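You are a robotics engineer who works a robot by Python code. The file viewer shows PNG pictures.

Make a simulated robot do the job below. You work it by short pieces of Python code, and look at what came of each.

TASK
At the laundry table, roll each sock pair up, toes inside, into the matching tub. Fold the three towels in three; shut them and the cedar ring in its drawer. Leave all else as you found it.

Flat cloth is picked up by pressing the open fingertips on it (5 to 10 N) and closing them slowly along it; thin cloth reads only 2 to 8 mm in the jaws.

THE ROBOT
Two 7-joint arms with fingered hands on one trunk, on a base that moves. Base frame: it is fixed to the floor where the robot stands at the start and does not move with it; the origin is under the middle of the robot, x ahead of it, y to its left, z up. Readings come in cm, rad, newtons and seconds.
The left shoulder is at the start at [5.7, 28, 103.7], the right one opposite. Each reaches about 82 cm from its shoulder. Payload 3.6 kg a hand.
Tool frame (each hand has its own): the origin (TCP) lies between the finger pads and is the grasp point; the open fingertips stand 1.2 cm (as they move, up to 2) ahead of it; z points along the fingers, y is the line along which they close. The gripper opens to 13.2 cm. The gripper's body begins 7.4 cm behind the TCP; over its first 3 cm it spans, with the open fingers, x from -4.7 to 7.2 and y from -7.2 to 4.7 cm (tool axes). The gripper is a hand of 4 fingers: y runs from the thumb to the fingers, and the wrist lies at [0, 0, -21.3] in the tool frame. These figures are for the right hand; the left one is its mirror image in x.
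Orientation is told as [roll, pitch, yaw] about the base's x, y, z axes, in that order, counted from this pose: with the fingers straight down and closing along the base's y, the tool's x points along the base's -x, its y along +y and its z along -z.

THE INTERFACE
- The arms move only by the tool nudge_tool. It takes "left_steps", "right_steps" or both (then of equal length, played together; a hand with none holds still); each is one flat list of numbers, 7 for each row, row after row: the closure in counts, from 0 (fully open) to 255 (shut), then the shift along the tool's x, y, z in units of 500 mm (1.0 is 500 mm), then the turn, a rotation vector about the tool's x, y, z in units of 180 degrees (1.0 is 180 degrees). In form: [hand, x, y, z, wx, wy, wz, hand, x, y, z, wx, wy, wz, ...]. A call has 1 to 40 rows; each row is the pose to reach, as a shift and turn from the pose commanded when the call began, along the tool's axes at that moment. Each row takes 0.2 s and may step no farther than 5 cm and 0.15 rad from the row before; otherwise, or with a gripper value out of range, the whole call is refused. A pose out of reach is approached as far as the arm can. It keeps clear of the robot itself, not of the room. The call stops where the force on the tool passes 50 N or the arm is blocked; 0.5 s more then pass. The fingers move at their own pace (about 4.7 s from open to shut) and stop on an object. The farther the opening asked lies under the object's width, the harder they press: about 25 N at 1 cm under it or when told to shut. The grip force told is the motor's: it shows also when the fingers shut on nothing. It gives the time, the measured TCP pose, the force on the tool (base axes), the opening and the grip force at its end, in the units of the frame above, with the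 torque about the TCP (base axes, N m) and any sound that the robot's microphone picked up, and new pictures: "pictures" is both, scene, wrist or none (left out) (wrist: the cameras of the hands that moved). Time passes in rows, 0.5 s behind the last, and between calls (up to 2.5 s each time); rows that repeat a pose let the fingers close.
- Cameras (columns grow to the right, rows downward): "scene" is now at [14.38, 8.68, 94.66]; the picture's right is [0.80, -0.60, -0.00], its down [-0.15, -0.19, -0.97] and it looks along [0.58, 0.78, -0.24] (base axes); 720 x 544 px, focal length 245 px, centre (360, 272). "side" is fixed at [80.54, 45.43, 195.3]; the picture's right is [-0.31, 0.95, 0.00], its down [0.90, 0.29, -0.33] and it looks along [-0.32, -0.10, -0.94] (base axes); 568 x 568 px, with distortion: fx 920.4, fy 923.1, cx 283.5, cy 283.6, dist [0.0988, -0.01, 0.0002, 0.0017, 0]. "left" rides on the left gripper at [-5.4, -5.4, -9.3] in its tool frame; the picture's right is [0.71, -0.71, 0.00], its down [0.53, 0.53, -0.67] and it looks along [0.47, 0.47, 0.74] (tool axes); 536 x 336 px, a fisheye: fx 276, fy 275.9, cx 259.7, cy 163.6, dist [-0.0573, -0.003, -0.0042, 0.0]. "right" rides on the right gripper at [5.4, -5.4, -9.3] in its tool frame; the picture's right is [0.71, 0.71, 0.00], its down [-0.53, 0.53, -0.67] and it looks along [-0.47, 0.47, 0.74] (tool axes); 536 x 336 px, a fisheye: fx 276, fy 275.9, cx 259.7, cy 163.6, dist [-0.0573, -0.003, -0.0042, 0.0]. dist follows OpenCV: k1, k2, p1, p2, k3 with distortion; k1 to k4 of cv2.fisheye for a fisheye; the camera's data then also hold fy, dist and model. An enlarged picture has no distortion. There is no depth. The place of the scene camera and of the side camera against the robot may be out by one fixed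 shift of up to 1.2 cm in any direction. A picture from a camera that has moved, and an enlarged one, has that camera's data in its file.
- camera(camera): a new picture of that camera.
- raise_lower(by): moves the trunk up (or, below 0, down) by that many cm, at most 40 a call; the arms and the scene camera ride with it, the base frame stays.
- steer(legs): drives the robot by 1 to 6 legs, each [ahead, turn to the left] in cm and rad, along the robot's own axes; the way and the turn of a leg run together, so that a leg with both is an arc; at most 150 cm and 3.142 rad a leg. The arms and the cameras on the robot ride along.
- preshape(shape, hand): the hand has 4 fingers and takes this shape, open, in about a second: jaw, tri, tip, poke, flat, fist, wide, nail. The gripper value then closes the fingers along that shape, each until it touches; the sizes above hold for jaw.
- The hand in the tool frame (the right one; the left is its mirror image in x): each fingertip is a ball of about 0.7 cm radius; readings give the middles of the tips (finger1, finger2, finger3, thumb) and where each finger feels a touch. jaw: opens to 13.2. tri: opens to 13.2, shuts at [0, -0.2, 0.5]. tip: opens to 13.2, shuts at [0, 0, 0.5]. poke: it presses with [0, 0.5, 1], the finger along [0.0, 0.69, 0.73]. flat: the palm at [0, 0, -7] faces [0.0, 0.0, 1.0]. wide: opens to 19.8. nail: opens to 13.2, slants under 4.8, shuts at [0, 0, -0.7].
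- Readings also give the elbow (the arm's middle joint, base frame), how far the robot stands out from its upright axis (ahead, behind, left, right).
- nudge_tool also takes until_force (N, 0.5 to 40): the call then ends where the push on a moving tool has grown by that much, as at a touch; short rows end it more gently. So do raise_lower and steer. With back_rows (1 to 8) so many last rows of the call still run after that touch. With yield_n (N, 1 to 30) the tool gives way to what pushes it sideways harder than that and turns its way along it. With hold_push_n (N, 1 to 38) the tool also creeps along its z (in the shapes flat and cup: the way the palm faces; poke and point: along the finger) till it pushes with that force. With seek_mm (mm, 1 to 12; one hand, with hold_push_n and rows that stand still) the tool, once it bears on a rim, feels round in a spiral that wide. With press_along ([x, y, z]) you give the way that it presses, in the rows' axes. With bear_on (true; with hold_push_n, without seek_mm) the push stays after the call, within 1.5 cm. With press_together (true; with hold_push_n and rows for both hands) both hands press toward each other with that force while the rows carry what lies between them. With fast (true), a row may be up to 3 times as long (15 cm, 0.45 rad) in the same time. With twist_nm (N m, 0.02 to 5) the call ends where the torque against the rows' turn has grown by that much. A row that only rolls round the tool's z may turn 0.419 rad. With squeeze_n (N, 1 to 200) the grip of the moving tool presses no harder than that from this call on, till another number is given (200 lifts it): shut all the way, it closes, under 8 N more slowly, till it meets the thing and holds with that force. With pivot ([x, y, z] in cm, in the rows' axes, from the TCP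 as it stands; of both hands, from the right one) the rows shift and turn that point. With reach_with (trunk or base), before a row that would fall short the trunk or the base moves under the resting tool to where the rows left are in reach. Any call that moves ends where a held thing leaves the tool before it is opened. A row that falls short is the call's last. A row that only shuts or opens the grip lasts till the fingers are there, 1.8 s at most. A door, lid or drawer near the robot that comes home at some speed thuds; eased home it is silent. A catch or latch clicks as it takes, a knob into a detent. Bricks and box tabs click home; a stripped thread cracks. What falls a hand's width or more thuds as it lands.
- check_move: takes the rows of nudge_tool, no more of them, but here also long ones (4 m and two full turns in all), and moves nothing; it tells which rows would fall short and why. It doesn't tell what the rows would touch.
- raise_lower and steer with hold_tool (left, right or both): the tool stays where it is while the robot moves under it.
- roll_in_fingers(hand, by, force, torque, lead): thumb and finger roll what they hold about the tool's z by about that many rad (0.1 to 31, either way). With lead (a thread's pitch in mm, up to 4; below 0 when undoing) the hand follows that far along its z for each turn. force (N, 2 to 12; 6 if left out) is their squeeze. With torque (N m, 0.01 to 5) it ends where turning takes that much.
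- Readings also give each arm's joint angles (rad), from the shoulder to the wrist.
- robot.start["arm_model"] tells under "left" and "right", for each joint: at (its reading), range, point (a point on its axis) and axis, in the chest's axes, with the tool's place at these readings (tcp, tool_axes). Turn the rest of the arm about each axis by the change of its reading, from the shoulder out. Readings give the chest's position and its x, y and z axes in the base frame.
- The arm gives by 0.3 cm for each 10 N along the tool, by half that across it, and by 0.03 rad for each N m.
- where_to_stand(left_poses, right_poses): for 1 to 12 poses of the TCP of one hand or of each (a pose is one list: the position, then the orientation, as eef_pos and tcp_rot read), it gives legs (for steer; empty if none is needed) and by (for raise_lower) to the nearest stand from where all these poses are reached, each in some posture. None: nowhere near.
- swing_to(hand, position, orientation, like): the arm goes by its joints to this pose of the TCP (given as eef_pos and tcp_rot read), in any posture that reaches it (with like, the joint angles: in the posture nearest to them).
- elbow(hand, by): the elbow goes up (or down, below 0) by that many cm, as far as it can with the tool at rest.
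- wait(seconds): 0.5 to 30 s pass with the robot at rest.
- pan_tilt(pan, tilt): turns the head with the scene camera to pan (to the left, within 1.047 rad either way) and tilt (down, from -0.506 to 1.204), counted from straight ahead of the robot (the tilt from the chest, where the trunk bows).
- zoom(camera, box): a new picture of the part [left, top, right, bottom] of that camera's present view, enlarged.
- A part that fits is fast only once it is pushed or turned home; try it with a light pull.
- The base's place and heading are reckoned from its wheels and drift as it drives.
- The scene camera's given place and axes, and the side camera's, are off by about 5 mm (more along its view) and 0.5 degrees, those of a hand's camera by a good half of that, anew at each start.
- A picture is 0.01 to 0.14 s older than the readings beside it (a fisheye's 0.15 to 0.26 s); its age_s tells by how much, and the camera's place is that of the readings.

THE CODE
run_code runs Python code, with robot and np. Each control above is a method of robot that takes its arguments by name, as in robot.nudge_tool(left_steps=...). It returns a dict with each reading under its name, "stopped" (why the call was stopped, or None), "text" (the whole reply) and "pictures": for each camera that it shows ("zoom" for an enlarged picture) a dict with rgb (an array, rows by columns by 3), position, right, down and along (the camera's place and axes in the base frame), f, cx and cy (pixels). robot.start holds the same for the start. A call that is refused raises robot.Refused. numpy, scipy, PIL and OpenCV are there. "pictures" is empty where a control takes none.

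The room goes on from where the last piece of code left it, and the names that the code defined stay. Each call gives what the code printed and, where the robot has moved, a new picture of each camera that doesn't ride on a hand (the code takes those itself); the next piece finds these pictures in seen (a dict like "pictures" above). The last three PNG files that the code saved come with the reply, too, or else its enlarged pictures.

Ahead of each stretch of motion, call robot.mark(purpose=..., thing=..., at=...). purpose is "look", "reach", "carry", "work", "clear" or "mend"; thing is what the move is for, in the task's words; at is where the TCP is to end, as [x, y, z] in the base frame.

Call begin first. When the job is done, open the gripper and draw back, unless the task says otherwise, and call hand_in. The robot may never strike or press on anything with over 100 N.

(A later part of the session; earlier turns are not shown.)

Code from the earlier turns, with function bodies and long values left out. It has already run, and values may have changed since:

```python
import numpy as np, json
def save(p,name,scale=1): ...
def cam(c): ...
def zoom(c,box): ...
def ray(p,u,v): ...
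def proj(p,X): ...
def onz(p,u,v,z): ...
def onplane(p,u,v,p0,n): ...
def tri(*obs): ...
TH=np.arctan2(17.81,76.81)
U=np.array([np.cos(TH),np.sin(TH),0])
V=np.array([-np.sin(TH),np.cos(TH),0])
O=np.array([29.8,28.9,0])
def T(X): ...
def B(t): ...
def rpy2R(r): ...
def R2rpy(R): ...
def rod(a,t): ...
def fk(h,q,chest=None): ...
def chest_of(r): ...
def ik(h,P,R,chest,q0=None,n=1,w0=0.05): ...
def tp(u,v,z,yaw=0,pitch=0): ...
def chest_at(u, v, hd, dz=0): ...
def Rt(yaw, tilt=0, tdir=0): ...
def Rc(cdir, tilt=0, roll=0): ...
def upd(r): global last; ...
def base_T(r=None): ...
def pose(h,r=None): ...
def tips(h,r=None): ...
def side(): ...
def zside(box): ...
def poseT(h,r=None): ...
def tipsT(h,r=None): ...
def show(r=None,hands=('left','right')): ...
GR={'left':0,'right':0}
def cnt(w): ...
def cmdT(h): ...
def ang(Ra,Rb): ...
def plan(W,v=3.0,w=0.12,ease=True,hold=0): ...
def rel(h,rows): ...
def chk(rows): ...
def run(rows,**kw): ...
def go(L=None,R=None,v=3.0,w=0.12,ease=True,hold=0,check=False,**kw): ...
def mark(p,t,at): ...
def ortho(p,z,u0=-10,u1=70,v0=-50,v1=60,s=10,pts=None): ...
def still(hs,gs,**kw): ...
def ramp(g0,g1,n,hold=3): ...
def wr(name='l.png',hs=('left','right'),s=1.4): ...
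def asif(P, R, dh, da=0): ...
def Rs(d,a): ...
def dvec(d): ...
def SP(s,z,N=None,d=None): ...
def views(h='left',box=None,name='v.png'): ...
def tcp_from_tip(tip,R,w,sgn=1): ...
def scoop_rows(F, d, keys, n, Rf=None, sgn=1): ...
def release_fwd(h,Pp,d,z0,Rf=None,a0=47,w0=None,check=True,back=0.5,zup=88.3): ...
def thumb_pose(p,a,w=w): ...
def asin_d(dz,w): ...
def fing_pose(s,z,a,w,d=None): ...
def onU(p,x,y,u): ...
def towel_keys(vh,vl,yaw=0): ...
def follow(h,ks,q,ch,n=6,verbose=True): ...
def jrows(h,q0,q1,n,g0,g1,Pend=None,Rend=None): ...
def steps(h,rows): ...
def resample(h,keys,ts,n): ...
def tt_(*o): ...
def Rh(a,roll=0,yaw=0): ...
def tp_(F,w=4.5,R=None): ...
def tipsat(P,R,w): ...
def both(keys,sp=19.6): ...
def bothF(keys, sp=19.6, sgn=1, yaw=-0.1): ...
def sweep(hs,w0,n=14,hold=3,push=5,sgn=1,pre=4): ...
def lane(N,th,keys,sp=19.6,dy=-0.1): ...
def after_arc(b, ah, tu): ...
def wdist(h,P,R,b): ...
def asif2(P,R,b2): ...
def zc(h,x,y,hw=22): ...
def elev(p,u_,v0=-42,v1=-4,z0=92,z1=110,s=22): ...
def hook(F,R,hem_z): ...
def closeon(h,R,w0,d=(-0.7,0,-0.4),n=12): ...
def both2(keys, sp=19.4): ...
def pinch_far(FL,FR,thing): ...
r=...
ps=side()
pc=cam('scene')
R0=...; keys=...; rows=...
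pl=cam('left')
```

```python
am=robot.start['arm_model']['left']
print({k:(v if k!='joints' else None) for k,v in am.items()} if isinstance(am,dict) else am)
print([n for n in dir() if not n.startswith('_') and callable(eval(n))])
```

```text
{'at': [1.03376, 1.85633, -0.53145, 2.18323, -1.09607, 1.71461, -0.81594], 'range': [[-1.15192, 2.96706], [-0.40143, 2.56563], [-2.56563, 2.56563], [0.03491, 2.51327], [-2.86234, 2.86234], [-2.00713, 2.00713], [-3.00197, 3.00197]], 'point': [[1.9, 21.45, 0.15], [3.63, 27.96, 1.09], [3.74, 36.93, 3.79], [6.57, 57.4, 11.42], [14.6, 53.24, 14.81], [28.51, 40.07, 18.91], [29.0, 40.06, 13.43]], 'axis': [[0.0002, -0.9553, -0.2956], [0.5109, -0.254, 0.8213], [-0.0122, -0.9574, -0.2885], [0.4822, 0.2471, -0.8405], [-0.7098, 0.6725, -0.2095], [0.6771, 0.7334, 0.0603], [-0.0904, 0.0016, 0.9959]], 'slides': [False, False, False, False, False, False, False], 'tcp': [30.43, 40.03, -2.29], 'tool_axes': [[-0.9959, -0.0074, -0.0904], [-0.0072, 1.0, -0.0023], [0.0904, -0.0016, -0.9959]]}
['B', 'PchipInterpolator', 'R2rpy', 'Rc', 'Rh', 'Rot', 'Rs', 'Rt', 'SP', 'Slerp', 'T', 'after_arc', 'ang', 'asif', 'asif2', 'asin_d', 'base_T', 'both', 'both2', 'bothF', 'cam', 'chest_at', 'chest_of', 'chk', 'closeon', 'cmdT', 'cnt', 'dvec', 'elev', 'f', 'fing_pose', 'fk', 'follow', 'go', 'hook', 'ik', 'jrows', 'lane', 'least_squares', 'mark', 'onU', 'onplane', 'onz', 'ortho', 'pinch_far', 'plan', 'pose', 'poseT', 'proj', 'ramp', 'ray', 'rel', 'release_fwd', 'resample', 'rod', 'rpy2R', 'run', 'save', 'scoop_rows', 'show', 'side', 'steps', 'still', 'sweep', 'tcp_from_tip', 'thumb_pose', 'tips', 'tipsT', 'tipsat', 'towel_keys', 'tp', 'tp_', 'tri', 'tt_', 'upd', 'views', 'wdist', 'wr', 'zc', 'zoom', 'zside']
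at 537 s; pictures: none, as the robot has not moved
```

```python
for (u,v) in ((-10.5,13.2),(-13,13.2),(-16,13.2),(-19,13.2),(-10,33),(-14,27)):
  for yaw in (-0.8,-0.6,-0.3,0,0.3):
    R0=Rh(0,0,yaw)
    keys=[(((u*3-15.75)/4,(v*3+21)/4,75),Rh(-1,0,yaw*0.8),255),((u,v,66.0),R0,255)]
    rows=plan({'left':keys},3.0)
    print(u,v,yaw,round(float(wdist('left',np.array((u,v,66.)),R0,base_T())),1) if False else '',chk(rows)[:100].replace('\n',' '))
```

```text
-10.5 13.2 -0.8  left hand would fall short: row 7, 8, 9, 10, 11, 12, 13, 14, 15 (row 7: joint 7 at its end (1 is at 
-10.5 13.2 -0.6  left hand would fall short: row 7, 8, 9, 10, 11, 12, 13, 14, 15 (row 7: joint 7 at its end (1 is at 
-10.5 13.2 -0.3  left hand would fall short: row 10, 11, 12, 13, 14, 15, 16 (row 10: joint 7 at its end (1 is at the 
-10.5 13.2 0  left hand would fall short: row 15, 16, 17, 18 (row 15: joint 7 at its end (1 is at the shoulder); s
-10.5 13.2 0.3  left hand would fall short: row 13, 14, 15, 16, 17, 18, 19, 20 (row 13: joint 7 at its end (1 is at 
-13 13.2 -0.8  left hand would fall short: row 7, 8, 9, 10, 11, 12, 13, 14, 15 (row 7: joint 7 at its end (1 is at 
-13 13.2 -0.6  left hand would fall short: row 7, 8, 9, 10, 11, 12, 13, 14, 15 (row 7: joint 7 at its end (1 is at 
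-13 13.2 -0.3  left hand would fall short: row 11, 12, 13, 14, 15, 16 (row 11: joint 7 at its end (1 is at the shou
-13 13.2 0  left hand would fall short: row 14, 15, 16, 17, 18 (row 14: joint 7 at its end (1 is at the shoulder
-13 13.2 0.3  left hand would fall short: row 13, 14, 15, 16, 17, 18, 19, 20 (row 13: joint 7 at its end (1 is at 
-16 13.2 -0.8  left hand would fall short: row 7, 8, 9, 10, 11, 12, 13, 14, 15 (row 7: joint 7 at its end (1 is at 
-16 13.2 -0.6  left hand would fall short: row 8, 9, 10, 11, 12, 13, 14, 15 (row 8: joint 7 at its end (1 is at the
-16 13.2 -0.3  left hand would fall short: row 12, 13, 14, 15, 16 (row 12: joint 7 at its end (1 is at the shoulder
-16 13.2 0  left hand would fall short: row 13, 14, 15, 16, 17, 18 (row 13: joint 7 at its end (1 is at the shou
-16 13.2 0.3  left hand would fall short: row 13, 14, 15, 16, 17, 18, 19, 20 (row 13: joint 7 at its end (1 is at 
-19 13.2 -0.8  left hand would fall short: row 8, 9, 10, 11, 12, 13, 14, 15 (row 8: joint 7 at its end (1 is at the
-19 13.2 -0.6  left hand would fall short: row 9, 10, 11, 12, 13, 14, 15 (row 9: joint 7 at its end (1 is at the sh
-19 13.2 -0.3  left hand would fall short: row 12, 13, 14, 15, 16 (row 12: joint 7 at its end (1 is at the shoulder
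-19 13.2 0  left hand would fall short: row 12, 13, 14, 15, 16, 17, 18 (row 12: joint 7 at its end (1 is at the 
-19 13.2 0.3  left hand would fall short: row 13, 14, 15, 16, 17, 18, 19, 20 (row 13: joint 7 at its end (1 is at 
-10 33 -0.8  left hand would fall short: row 8, 9, 10, 11, 12, 13, 14, 15 (row 8: joint 7 at its end (1 is at the
-10 33 -0.6  left hand would fall short: row 6, 7, 8, 9, 10, 11, 12, 13, 14, 15 (row 6: joint 7 at its end (1 is 
-10 33 -0.3  left hand would fall short: row 8, 9, 10, 11, 12, 13, 14, 15, 16, 17 (row 8: joint 7 at its end (1 i
-10 33 0  left hand would fall short: row 14, 15, 16, 17, 18, 19 (row 14: joint 7 at its end (1 is at the shou
-10 33 0.3  left hand would fall short: row 18, 19, 20, 21 (row 18: joint 3, 7 at its end (1 is at the shoulder)
-14 27 -0.8  left hand would fall short: row 8, 9, 10, 11, 12, 13, 14, 15 (row 8: joint 7 at its end (1 is at the
-14 27 -0.6  left hand would fall short: row 7, 8, 9, 10, 11, 12, 13, 14, 15 (row 7: joint 7 at its end (1 is at 
-14 27 -0.3  left hand would fall short: row 9, 10, 11, 12, 13, 14, 15, 16 (row 9: joint 7 at its end (1 is at th
-14 27 0  left hand would fall short: row 13, 14, 15, 16, 17, 18 (row 13: joint 7 at its end (1 is at the shou
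-14 27 0.3  left hand would fall short: row 15, 16, 17, 18, 19, 20 (row 15: joint 7 at its end (1 is at the shou
at 537 s; pictures: scene, side
```

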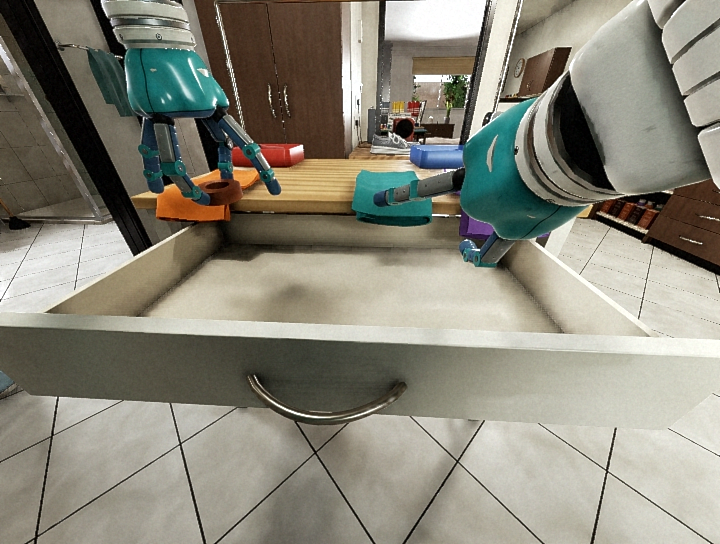

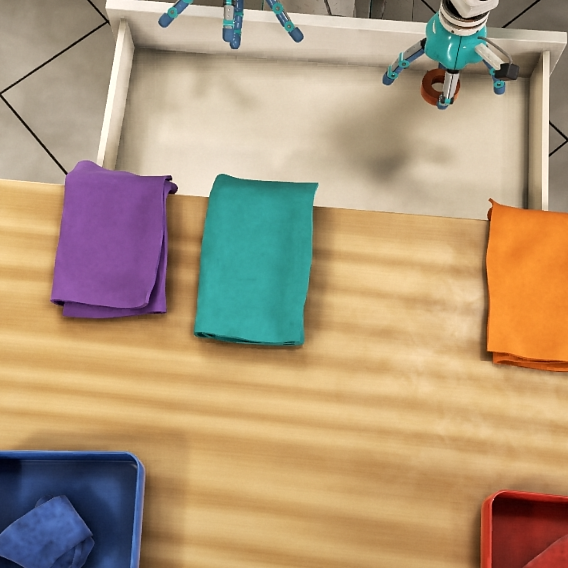

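```python
ch=chest_at(*base_T())
qL=np.array([2.05,0.94,-2.05,1.77,1.89,-0.97,-2.1])
P_,R_,pts=fk('left',qL,ch);print(P_.round(1),pts.round(0))
follow('left',[((-13,17,79),Rh(-4)),((-11.5,14.5,75),Rh(-2)),((-10.5,13.2,70),Rh(0)),((-10.5,13.2,66.5),Rh(0))],qL,ch)
print('all sols at ring pose')
for e,q in ik('left',np.array((-10.5,13.2,66.5)),Rh(0),ch,n=14):
    if e<0.3: print(q.round(2),fk('left',q,ch)[2][3].round(0))
print('orange grasp')
for e,q in ik('left',np.array((-2.5,36.5,77)),Rh(-72),ch,n=14):
    if e<0.3: print(q.round(2),fk('left',q,ch)[2][3].round(0))
print('orange end')
for e,q in ik('left',np.array((-21,25,67.3)),Rh(-16),ch,n=14):
    if e<0.3: print(q.round(2),fk('left',q,ch)[2][3].round(0))
```

```text
[-15.7  21.3  84. ] [[-62.  22. 103.]
 [-60.  28. 106.]
 [-53.  32. 110.]
 [-35.  41. 119.]
 [-28.  35. 115.]
 [-18.  21. 105.]
 [-18.  21. 100.]]
[-13.  17.  79.] err 6.8 [ 2.08  0.64 -2.55  1.41  0.05  0.75 -1.78] elbow [-32.  33. 118.]
[-11.5  14.5  75. ] err 0.0 [ 1.99  0.52 -2.53  1.28  0.05  0.73 -1.74] elbow [-30.  30. 114.]
[-10.5  13.2  70. ] err 0.0 [ 1.87  0.41 -2.54  1.13  0.05  0.72 -1.72] elbow [-29.  28. 110.]
[-10.5  13.2  66.5] err 0.0 [ 1.78  0.37 -2.53  1.05  0.05  0.71 -1.74] elbow [-29.  28. 106.]
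all sols at ring pose
[ 1.79  0.36 -2.55  1.05  0.07  0.71 -1.75] [-29.  27. 107.]
[ 0.89 -0.04  0.17  1.05 -2.84  1.8  -1.53] [-38.  24.  83.]
[ 1.75 -0.28  2.42  1.06 -1.47 -1.26  0.85] [-33.  13. 100.]
[ 0.96  0.34 -0.54  1.05 -2.11  1.54 -1.21] [-35.  33.  86.]
[ 1.03  0.43 -0.76  1.06 -1.91  1.43 -1.15] [-34.  35.  88.]
[ 1.15  0.53 -1.08  1.06 -1.63  1.26 -1.12] [-33.  37.  92.]
[ 1.63  0.52 -2.12  1.06 -0.58  0.77 -1.4 ] [-29.  33. 104.]
[ 1.11 -0.36  0.98  1.06  2.67  1.77 -1.95] [-38.  15.  87.]
[ 1.39  0.59 -1.59  1.07 -1.17  0.98 -1.17] [-31.  36.  98.]
[ 0.98  0.38 -0.62  1.05 -2.03  1.5  -1.19] [-35.  34.  87.]
orange grasp
orange end
[ 0.49  0.27  0.15  1.54 -2.23  1.99 -1.49] [-47.  36.  76.]
[ 1.76 -0.08  2.55  1.55 -1.41 -1.52  0.19] [-31.  18. 102.]
[ 0.54  0.72 -0.38  1.54 -1.71  1.54 -1.3 ] [-46.  47.  83.]
[ 0.51  0.65 -0.28  1.54 -1.79  1.62 -1.31] [-46.  46.  81.]
[ 0.87  1.06 -1.07  1.56 -1.24  1.06 -1.34] [-42.  52.  93.]
[ 1.34 -0.35  1.81  1.56  2.25  1.99 -2.74] [-36.  15.  91.]
[ 1.03  1.11 -1.33  1.56 -1.07  0.93 -1.41] [-41.  52.  97.]
[ 0.48  0.41 -0.    1.54  1.08 -1.86  1.74] [-47.  40.  78.]
[ 1.75  0.87 -2.55  1.55 -2.84 -0.62  0.78] [-33.  42. 109.]
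at 537 s; pictures: none, as the robot has not moved
```

```python
print(Rh(-72).round(2),Rh(-16).round(2),base_T())
for nm,P,R in (('grasp',(-2.5,36.5,77),Rh(-72)),('end',(-21,25,67.3),Rh(-16))):
    print(nm)
    for e,q in ik('left',np.array(P,float),R,ch,n=14):
        p_,r_,pts=fk('left',q,ch)
        print(round(e,2),q.round(2),p_.round(1),'elbow',pts[3].round(0),'wrist',pts[5].round(0))
```

```text
[[-0.98 -0.01 -0.17]
 [ 0.17 -0.03 -0.98]
 [ 0.   -1.    0.03]] [[-0.98  0.14 -0.1 ]
 [ 0.17  0.8  -0.58]
 [ 0.   -0.59 -0.81]] [-66.22   0.74   0.  ]
grasp
9.48 [ 1.18  0.71 -2.11  0.2   0.75  1.78 -2.08] [-8.  33.6 79.4] elbow [-35.  42.  92.] wrist [-11.  55.  82.]
9.48 [ 1.08  0.55  1.02  0.19 -2.3   1.92 -1.93] [-8.  33.6 79.4] elbow [-35.  42.  92.] wrist [-11.  55.  82.]
9.48 [ 1.13  0.72 -1.57  0.19  0.25  1.75 -2.04] [-8.  33.6 79.4] elbow [-35.  42.  92.] wrist [-11.  55.  82.]
9.48 [ 1.04  0.65 -0.22  0.19 -1.05  1.8  -1.92] [-8.  33.6 79.4] elbow [-35.  42.  92.] wrist [-11.  55.  82.]
9.48 [ 1.04  0.66 -0.35  0.19 -0.92  1.79 -1.93] [-8.  33.6 79.4] elbow [-35.  42.  92.] wrist [-11.  55.  82.]
9.48 [ 1.09  0.72 -1.2   0.19 -0.11  1.75 -2.  ] [-8.  33.6 79.4] elbow [-35.  42.  92.] wrist [-11.  55.  82.]
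9.48 [ 1.14  0.72 -1.64  0.19  0.31  1.76 -2.04] [-8.  33.6 79.4] elbow [-35.  42.  92.] wrist [-11.  55.  82.]
9.47 [ 1.15  0.72 -1.81  0.19 -2.67 -1.76  1.08] [-8.  33.7 79.4] elbow [-35.  42.  92.] wrist [-11.  55.  82.]
9.48 [ 1.11  0.72 -1.35  0.19  0.03  1.75 -2.01] [-8.  33.6 79.4] elbow [-35.  42.  92.] wrist [-11.  55.  82.]
9.48 [ 1.04  0.63  0.05  0.19 -1.31  1.83 -1.91] [-8.  33.6 79.4] elbow [-35.  42.  92.] wrist [-11.  55.  82.]
9.47 [ 1.04  0.63 -0.01  0.19  1.89 -1.82  1.23] [-8.  33.6 79.4] elbow [-35.  42.  92.] wrist [-11.  55.  82.]
25.05 [-1.13  2.55  0.37  1.72  1.34  0.85  2.98] [-14.7  33.2  83.8] elbow [-44.  50. 115.] wrist [-28.  49.  91.]
41.3 [ 1.07  0.65 -0.86  0.05 -2.84 -1.99 -2.98] [-8.2 38.2 91.9] elbow [-34.  41.  92.] wrist [-12.  55.  80.]
41.3 [ 1.07  0.65 -0.86  0.05 -2.84 -1.99 -2.98] [-8.2 38.2 91.9] elbow [-34.  41.  92.] wrist [-12.  55.  80.]
end
0.0 [ 0.49  0.27  0.15  1.54 -2.23  1.99 -1.49] [-21.   25.   67.3] elbow [-47.  36.  76.] wrist [-19.  37.  85.]
0.0 [ 1.76 -0.08  2.55  1.55 -1.41 -1.52  0.19] [-21.   25.   67.3] elbow [-31.  18. 102.] wrist [-19.  37.  85.]
0.0 [ 0.54  0.72 -0.38  1.54 -1.71  1.54 -1.3 ] [-21.   25.   67.3] elbow [-46.  47.  83.] wrist [-19.  37.  85.]
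0.0 [ 0.51  0.65 -0.28  1.54 -1.79  1.62 -1.31] [-21.   25.   67.3] elbow [-46.  46.  81.] wrist [-19.  37.  85.]
0.0 [ 0.87  1.06 -1.07  1.56 -1.24  1.06 -1.34] [-21.   25.   67.3] elbow [-42.  52.  93.] wrist [-19.  37.  85.]
0.0 [ 1.34 -0.35  1.81  1.56  2.25  1.99 -2.74] [-21.   25.   67.3] elbow [-36.  15.  91.] wrist [-19.  37.  85.]
0.0 [ 1.03  1.11 -1.33  1.56 -1.07  0.93 -1.41] [-21.   25.   67.3] elbow [-41.  52.  97.] wrist [-19.  37.  85.]
0.0 [ 0.48  0.41 -0.    1.54  1.08 -1.86  1.74] [-21.   25.   67.3] elbow [-47.  40.  78.] wrist [-19.  37.  85.]
0.27 [ 1.75  0.87 -2.55  1.55 -2.84 -0.62  0.78] [-21.   24.9  67.2] elbow [-33.  42. 109.] wrist [-19.  37.  84.]
9.21 [ 1.21  0.39 -2.55  0.05  0.35  1.74 -2.13] [-15.3  26.2  64.6] elbow [-33.  34.  89.] wrist [-7. 40. 79.]
11.79 [-1.13  2.55  0.54  2.08  1.12  0.08  2.98] [-26.6  27.5  73.5] elbow [-43.  49. 115.] wrist [-33.  38.  91.]
18.94 [ 2.95  2.55  2.55  2.16  0.93 -0.27  2.21] [-34.8  27.2  66.1] elbow [-65.  56.  94.] wrist [-45.  40.  80.]
43.12 [ 1.45  0.17 -2.55  0.05 -2.84 -1.83 -2.98] [-13.8  12.2  73.9] elbow [-31.  25.  94.] wrist [-3. 23. 88.]
43.12 [ 1.45  0.17 -2.55  0.05 -2.84 -1.83 -2.98] [-13.8  12.2  73.9] elbow [-31.  25.  94.] wrist [-3. 23. 88.]
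at 537 s; pictures: none, as the robot has not moved
```

```python
import types
names=[n for n,o in list(globals().items()) if isinstance(o,types.FunctionType)]
used={}
def gl(code):
    s=set(code.co_names)
    for c in code.co_consts:
        if isinstance(c,types.CodeType): s|=gl(c)
    return s
for n in names:
    for g_ in gl(globals()[n].__code__):
        if g_ in globals() and not callable(globals()[g_]) and not isinstance(globals()[g_],types.ModuleType): used.setdefault(g_,[]).append(n)
for k_,v_ in used.items(): print(k_,v_)
```

```text
robot ['cam', 'zoom', 'chk', 'run', 'mark', 'still', 'sweep']
O ['T', 'B', 'ortho', 'elev']
U ['T', 'B', 'ortho', 'onU', 'elev']
V ['T', 'B', 'ortho', 'elev']
Z ['B', 'ortho', 'chest_at', 'Rt', 'Rc', 'asif', 'SP', 'f', 'wdist', 'asif2', 'elev']
R0 ['rpy2R', 'R2rpy', 'Rt', 'Rc']
AM ['fk', 'ik']
r_ ['ik', 'plan', 'resample', 'sweep', 'closeon']
x ['ik']
TH ['tp', 'base_T']
C0 ['chest_at', 'f']
last ['upd', 'base_T', 'pose', 'tips', 'show', 'cmdT']
SC ['side', 'zside']
RT ['poseT', 'show', 'cmdT']
GR ['plan', 'run', 'still', 'resample', 'sweep']
d2r ['Rs', 'Rh']
N0 ['SP']
dF ['SP']
dd ['thumb_pose', 'fing_pose']
eB ['fing_pose']
Pb ['fing_pose']
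Rg ['tp_']
at 537 s; pictures: none, as the robot has not moved
```

```python
R0=np.diag([-1.,1.,-1.])
print(Rh(-7).round(2)); print(poseT('left')[1].round(2)); print(Rh(-62).round(2)); print(poseT('right')[1].round(2))
print(O,U,V,TH)
keys=[((-11.5,14.5,75),Rh(-2),255),((-10.5,13.2,66.0),Rh(0),255)]
rows=go(L=keys,v=3.0,check=True)
```

```text
[[-0.   -0.99  0.12]
 [-1.    0.   -0.  ]
 [ 0.   -0.12 -0.99]]
[[-0.   -0.99  0.12]
 [-1.    0.    0.  ]
 [-0.   -0.12 -0.99]]
[[-0.   -0.47  0.88]
 [-1.    0.   -0.  ]
 [ 0.   -0.88 -0.47]]
[[ 0.   -0.47  0.88]
 [-1.   -0.    0.  ]
 [ 0.   -0.88 -0.47]]
[29.8 28.9  0. ] [0.97 0.23 0.  ] [-0.23  0.97  0.  ] 0.22784451480840093
9 rows: every row is in reach
left fingertips at the last pose, as now bent (base frame): [[14.9, 46.7, 65.7], [14.0, 38.8, 65.6], [18.3, 32.0, 65.7], [19.6, 40.1, 65.6]]
at 537 s; pictures: scene, side
```

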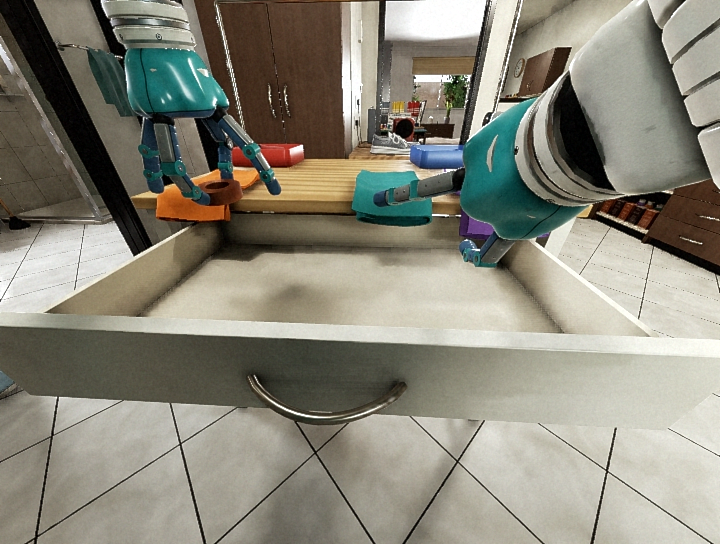

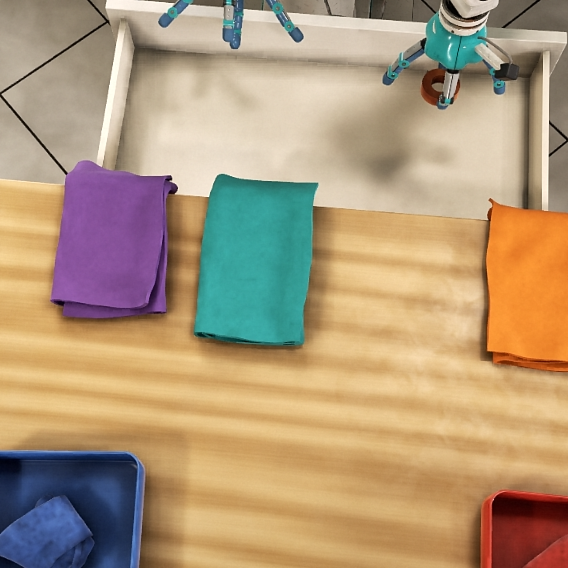

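```python
keys=[((-11.5,14.5,75),Rh(-2),255),((-10.5,13.2,68.0),Rh(0),255)]
rows=go(L=keys,v=3.0,check=True)
assert chk(rows).startswith('every')
mark('carry','cedar ring',(-10.5,13.2,66.8))
r=run(rows)
print(r['stopped'])
if not r['stopped']:
    rows=plan({'left':[((-10.5,13.2,66.0),Rh(0),255)]},v=0.3,ease=False)
    r=run(rows,until_force=2.0)
show(hands=('left',))
save(cam('left'),'l.png',2)
save(zoom('scene',[200,180,420,346]),'z.png',1)
```

```text
8 rows: every row is in reach
left fingertips at the last pose, as now bent (base frame): [[14.9, 46.7, 67.7], [14.0, 38.8, 67.7], [18.3, 32.0, 67.7], [19.6, 40.1, 67.6]]
None
t 541.5 stopped: stopped in row 7 (left hand): the force on the tool changed by as much as was asked; the commanded pose now lies on the row's line, as far along as the tool got
  left T [-10.55  13.19  66.53] z [-0.  0. -1.] y [-1.  0.  0.] F [ 0.19 -0.05  1.  ] open 4.62 ff 7.4 q [ 1.63  0.42 -1.97  1.05  1.97 -0.98 -2.32]
   > left_touch: [-, [0.01, 2.46, 0.58], -, [-0.04, -2.65, 0.49]]
   > left joints allow a turn about the tool's z of: [0.698, -5.585]
   > stopped in row 7 (left hand): the force on the tool changed by as much as was asked; the commanded pose now lies on the row's line, as far along as the tool got
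at 542 s; pictures: scene, side, l.png, z.png
```

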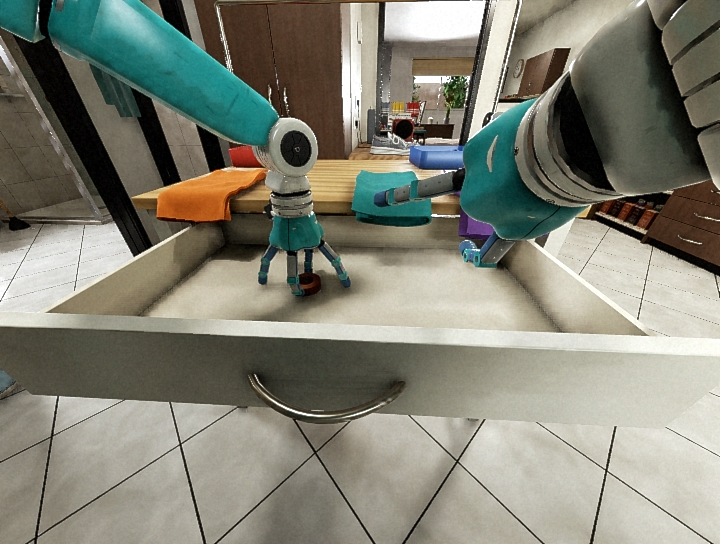

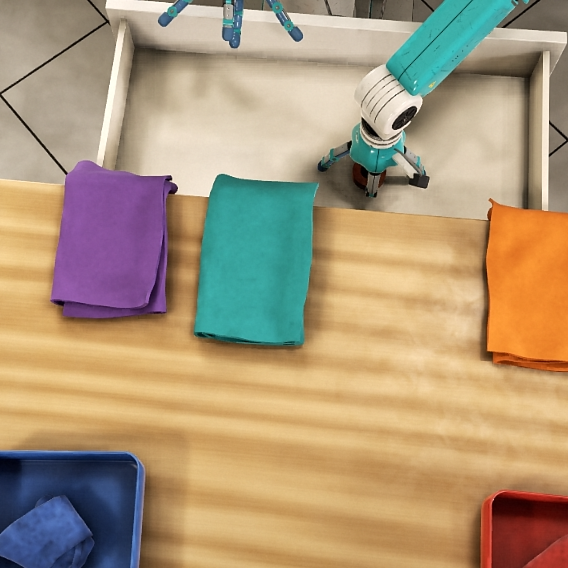

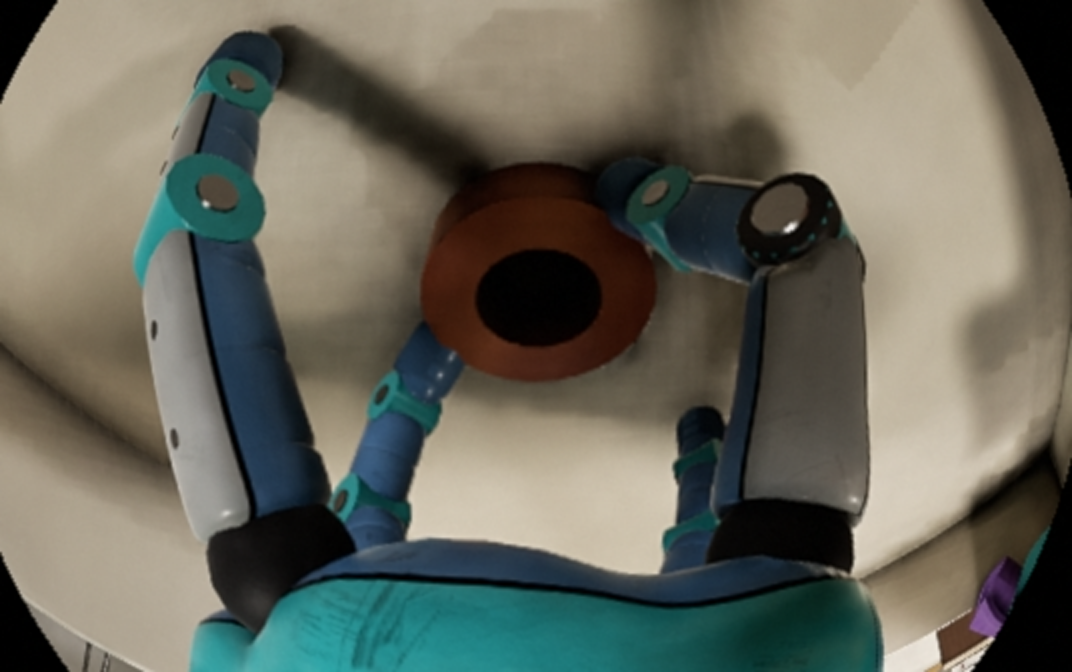

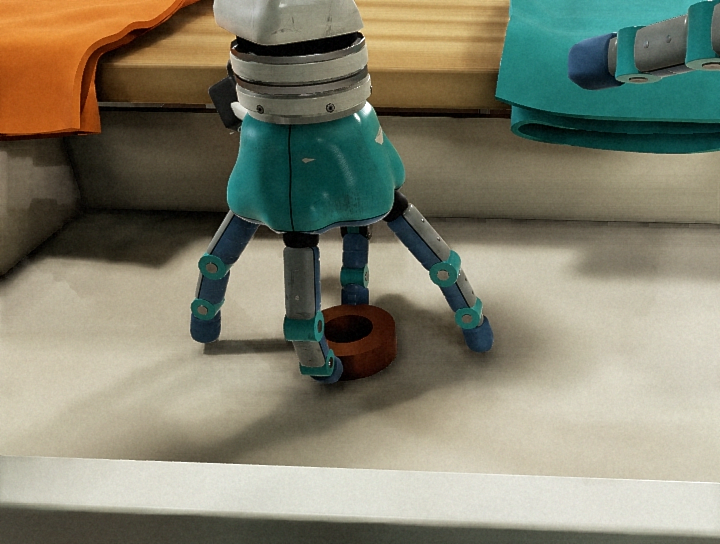

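```python
g75=cnt(7.5)
mark('clear','cedar ring',(-11,14,72))
r=still(['left'],[g75],squeeze_n=12)
pR,RR_=cmdT('right')
Lk=[((-11.2,14.5,74.5),Rh(-5),g75),((-13,27,81.5),Rh(-42),g75),((-10.5,35,77.5),Rh(-72),g75)]
Rk=[(pR,RR_,g75),(pR+np.array([1,0.5,-0.5]),Rh(-63),g75),((-8.5,-2.3,77.3),Rh(-72),g75)]
rows=go(L=Lk,R=Rk,v=3.2,check=True)
assert chk(rows).startswith('every')
mark('reach','teal towel',(-8.5,-2.3,77.3))
r=run(rows,squeeze_n=12)
show()
save(cam('left'),'l.png',2);save(cam('right'),'r.png',2)
print(tipsT('right').round(1));print(tipsT('left').round(1))
```

```text
14 rows: every row is in reach
left fingertips at the last pose, as now bent (base frame): [[9.1, 69.5, 77.7], [10.8, 60.5, 73.2], [12.9, 51.0, 77.8], [13.4, 61.1, 81.5]]
right fingertips at the last pose, as now bent (base frame): [[23.3, 15.2, 77.6], [21.2, 24.5, 73.0], [19.4, 33.6, 77.5], [23.8, 25.2, 81.4]]
t 547.2 stopped: None
  left T [-10.52  35.13  77.51] z [ 0.95 -0.01 -0.31] y [-0.31 -0.   -0.95] F [-0.16  1.06 -4.1 ] open 7.42 ff 0.0 q [ 1.44  1.23 -2.09  2.03 -0.39 -1.11 -0.8 ]
  right T [-8.47 -2.29 77.33] z [ 0.95  0.   -0.31] y [-0.31 -0.01 -0.95] F [-0.4  -0.83 -0.4 ] open 7.42 ff 0.0 q [ 1.43  0.38 -1.72  1.65  0.05 -1.5  -1.13]
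   > left joints allow a turn about the tool's z of: [2.443, -6.283]
   > right joints allow a turn about the tool's z of: [4.014, -2.094]
[[ -9.4 -11.9  77.7]
 [ -9.3  -2.4  73. ]
 [ -9.    6.9  77.4]
 [ -6.6  -2.3  81.4]]
[[-11.1  44.3  77.8]
 [-11.4  35.1  73.2]
 [-11.5  25.5  77.8]
 [ -8.6  35.1  81.5]]
at 547 s; pictures: scene, side, l.png, r.png
```

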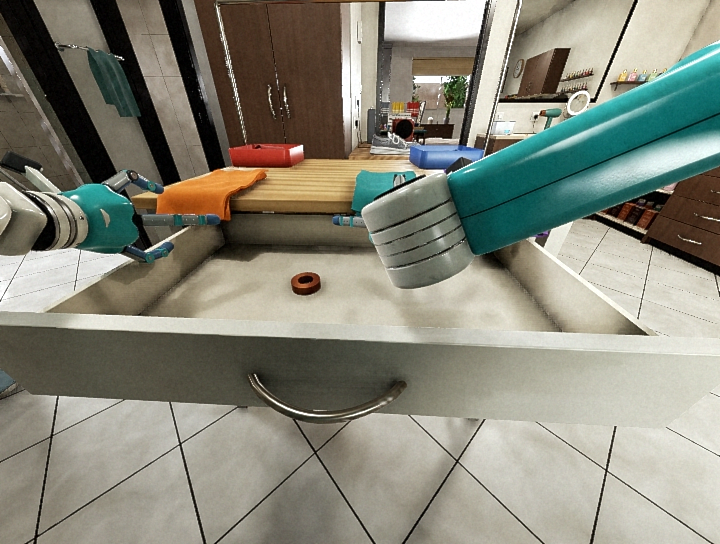

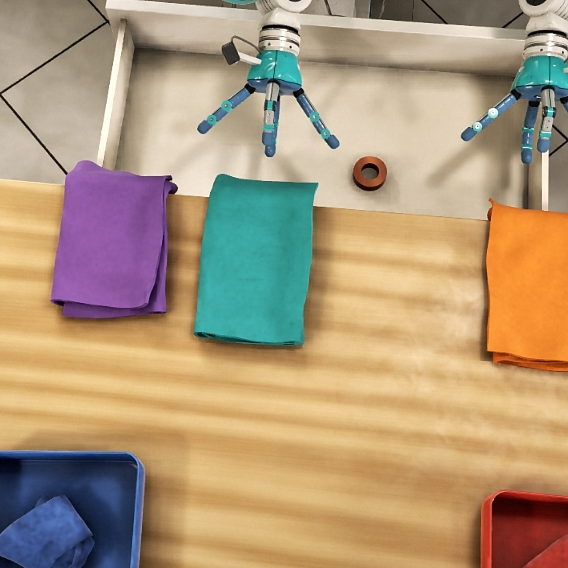

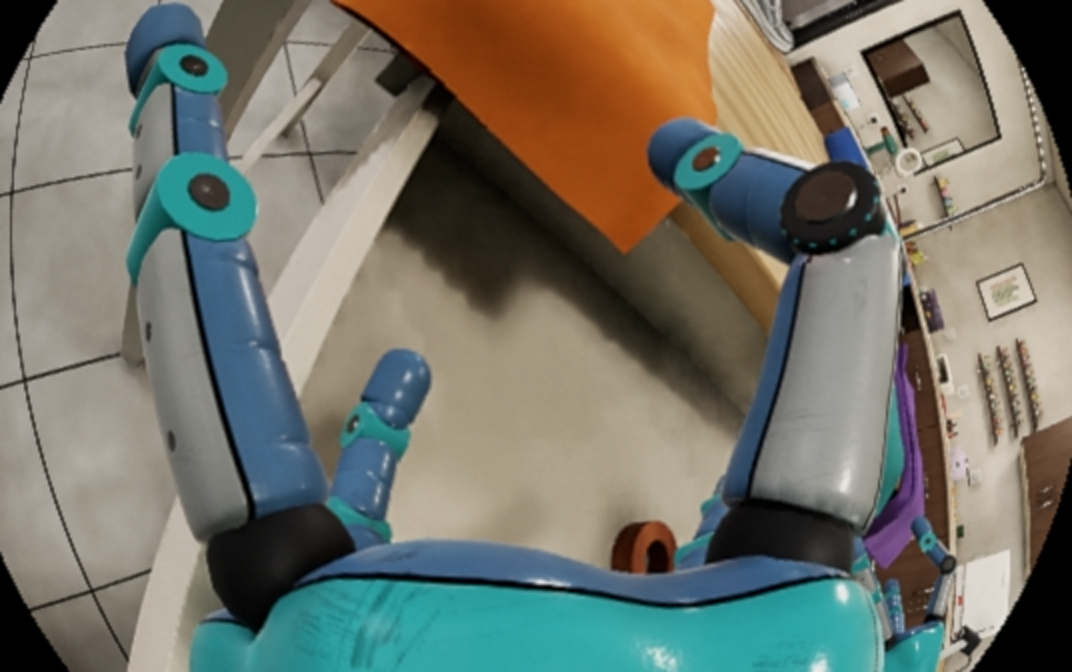

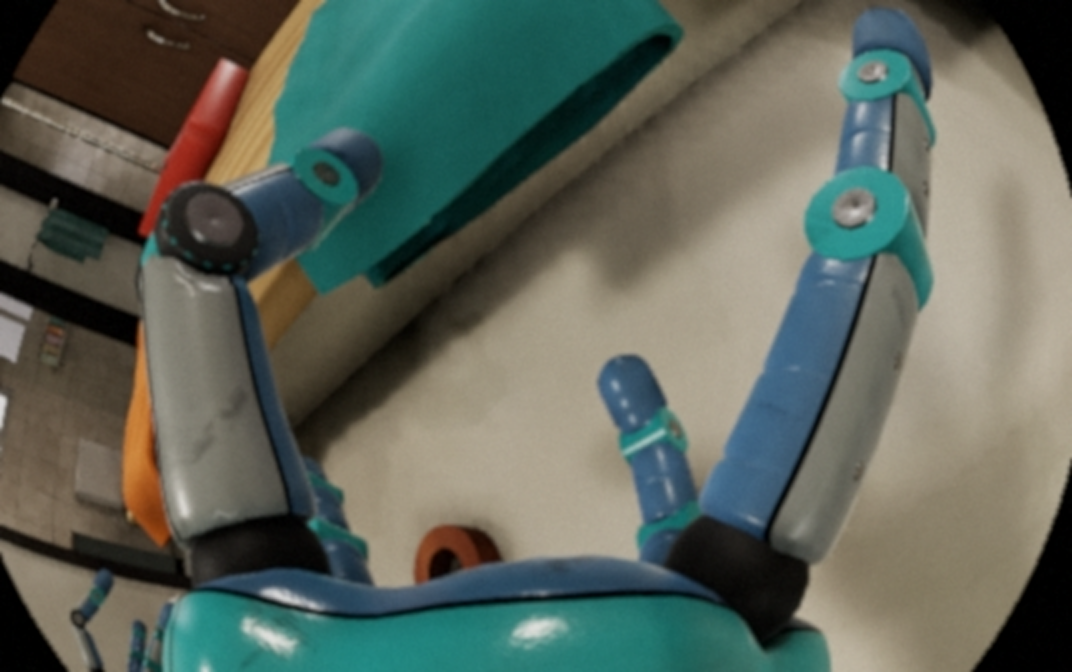

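```python
pr=cam('right');pl=cam('left');ps=side();pc=cam('scene')
print('teal R corner',tt_((pr,341,17.5),(ps,219,175)))
print('teal L top corner',tt_((pr,161,147),(ps,318,183)))
print('orange R corner',tt_((pl,313,127),(ps,491,199)),tt_((pl,313,127),(pc,229,221)))
zo=zoom('scene',[140,170,260,260]);save(zo,'z.png',1)
zs=zside([440,130,568,258]);save(zs,'z2.png',1)
zr=zoom('right',[130,0,370,170]);save(zr,'z3.png',1)
```

```text
teal R corner (array([-3.1, -9. , 76.1]), array([0.04, 0.04]))
teal L top corner (array([-2.5,  5.3, 77.6]), array([0.25, 0.25]))
orange R corner (array([-3.2, 29.6, 75.2]), array([0.07, 0.07])) (array([-3.6, 29.8, 75.3]), array([0.15, 0.15]))
at 547 s; pictures: z.png, z2.png, z3.png
```

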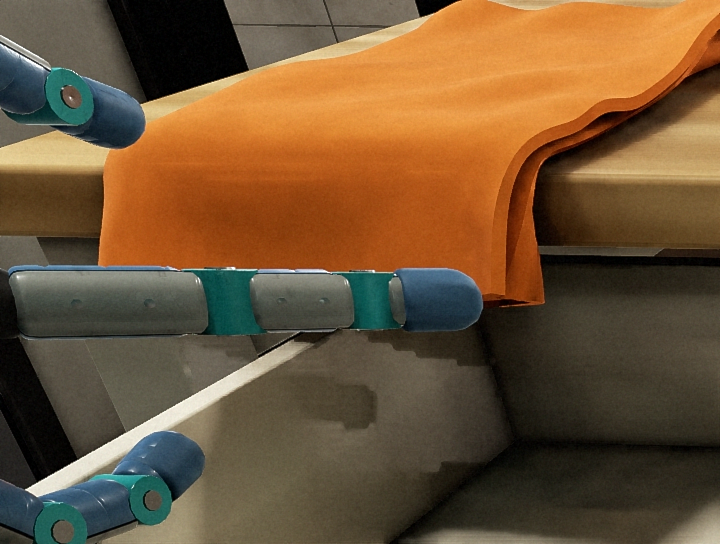

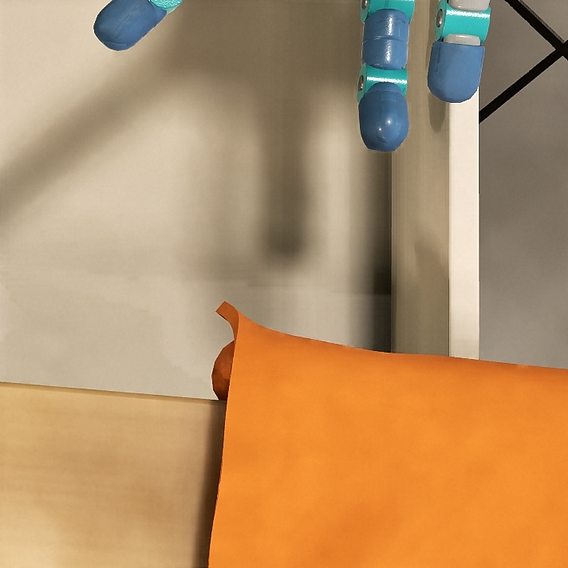

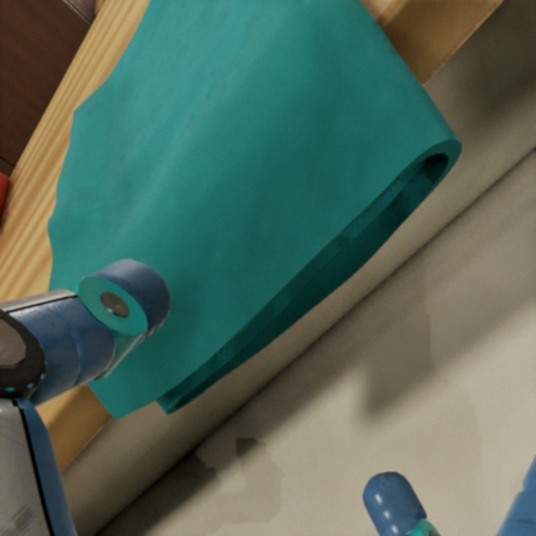

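```python
RG=Rh(-72)
def tipkeys(path,v0,R,w): return [(tcp_from_tip((a_,v0,b_),R,w),R,cnt(w)) for a_,b_ in path]
Rk=tipkeys([(-3.0,72.7),(-0.4,73.0),(-0.2,75.2),(-0.4,76.8)],-2.0,RG,7.5)
rows=go(R=Rk,v=1.4,check=True)
assert chk(rows).startswith('every')
mark('reach','teal towel',Rk[-1][0])
r=run(rows)
show(hands=('right',));print(tipsT('right').round(1))
save(cam('right'),'r.png',2);save(zside([180,120,360,300]),'z2.png',1)
```

```text
11 rows: every row is in reach
right fingertips at the last pose, as now bent (base frame): [[31.9, 17.4, 81.4], [29.8, 26.8, 76.8], [28.1, 35.8, 81.3], [32.5, 27.4, 85.1]]
t 549.8 stopped: None
  right T [ 0.48 -2.05 81.14] z [ 0.95  0.   -0.31] y [-0.31  0.   -0.95] F [-0.18 -0.78 -0.6 ] open 7.42 ff 0.0 q [ 1.51  0.36 -1.67  1.36  0.15 -1.21 -1.22]
   > right joints allow a turn about the tool's z of: [4.189, -2.269]
[[ -0.5 -11.7  81.4]
 [ -0.4  -2.1  76.8]
 [ -0.    7.1  81.3]
 [  2.3  -2.1  85.3]]
at 550 s; pictures: scene, side, r.png, z2.png
```

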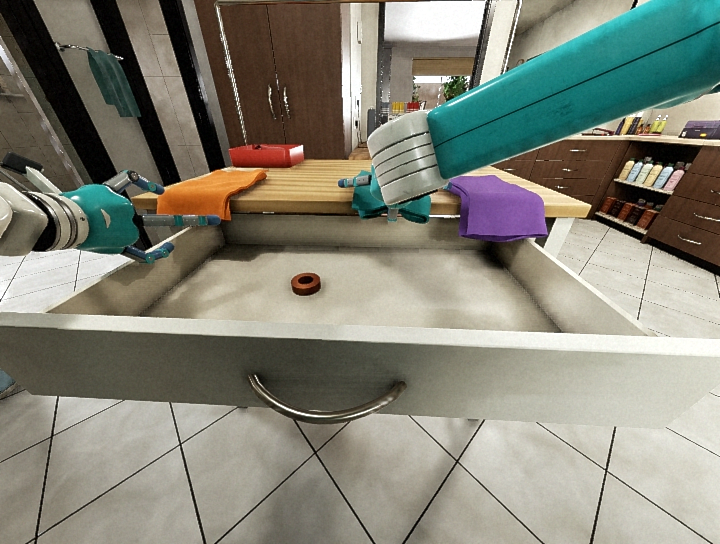

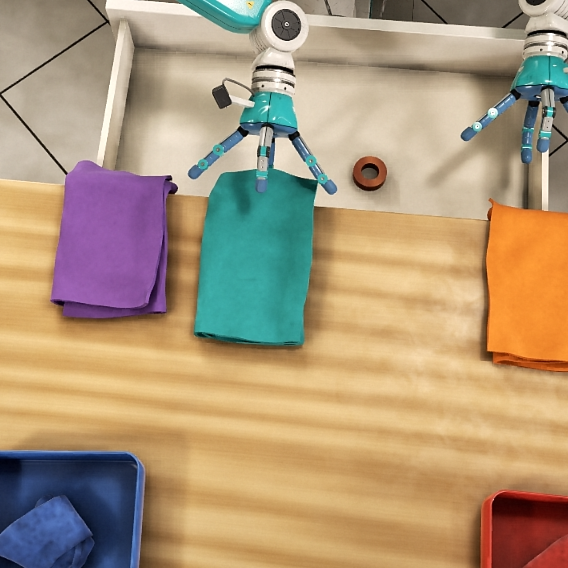

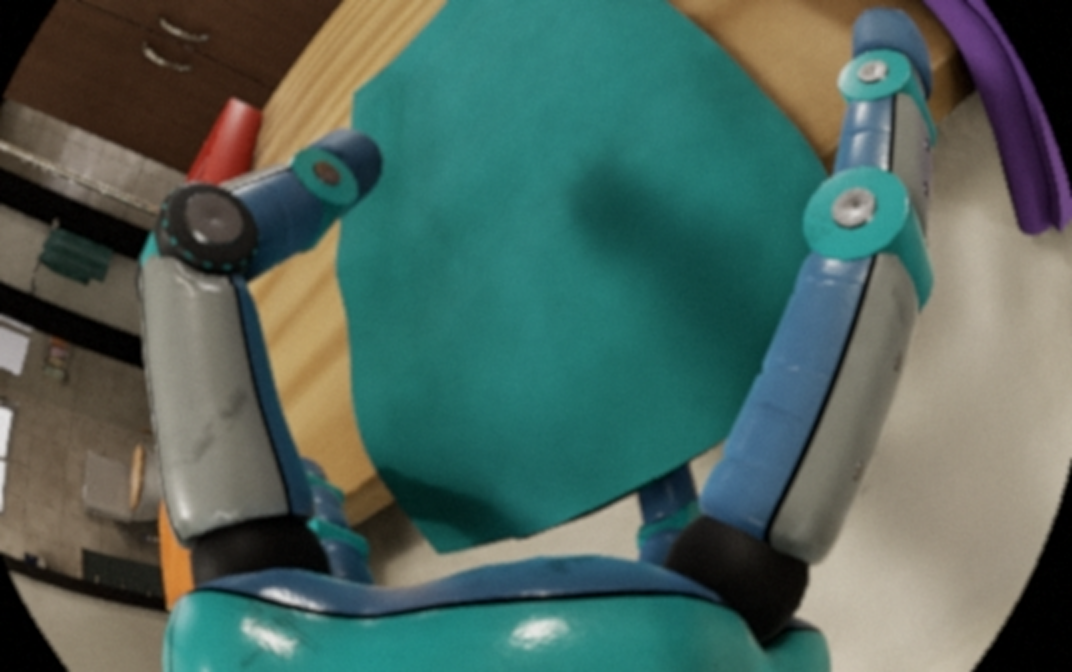

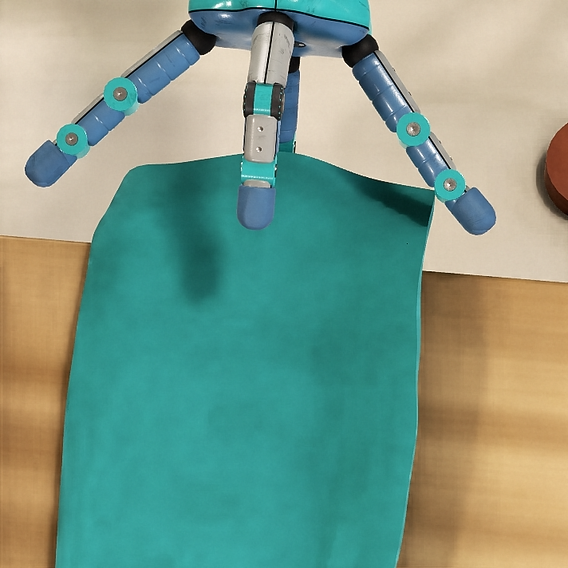

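```python
rows={'right':closeon('right',RG,7.45,d=(-0.3,0,0.3),n=12)}
print(chk(rows))
assert chk(rows).startswith('every')
mark('reach','teal towel',rows['right'][-1][0])
r=run(rows,squeeze_n=12)
show(hands=('right',));print(tipsT('right').round(1))
save(cam('right'),'r.png',2);save(zside([180,120,360,300]),'z2.png',1)
```

```text
every row is in reach
right fingertips at the last pose, as now bent (base frame): [[30.5, 17.1, 78.3], [28.5, 26.5, 73.7], [26.7, 35.5, 78.3], [31.1, 27.1, 82.1]]
t 553.4 stopped: None
  right T [-0.98 -1.97 78.14] z [ 0.95 -0.   -0.31] y [-0.31  0.01 -0.95] F [-0.79 -0.74  2.7 ] open 0.7 ff 11.8 q [ 1.46  0.33 -1.69  1.35  0.09 -1.25 -1.18]
   > right joints allow a turn about the tool's z of: [4.189, -2.269]
[[ -1.1 -10.5  78.1]
 [ -0.8  -2.   77.2]
 [ -1.1   6.7  78.2]
 [ -0.2  -2.   79. ]]
at 554 s; pictures: scene, side, r.png, z2.png
```

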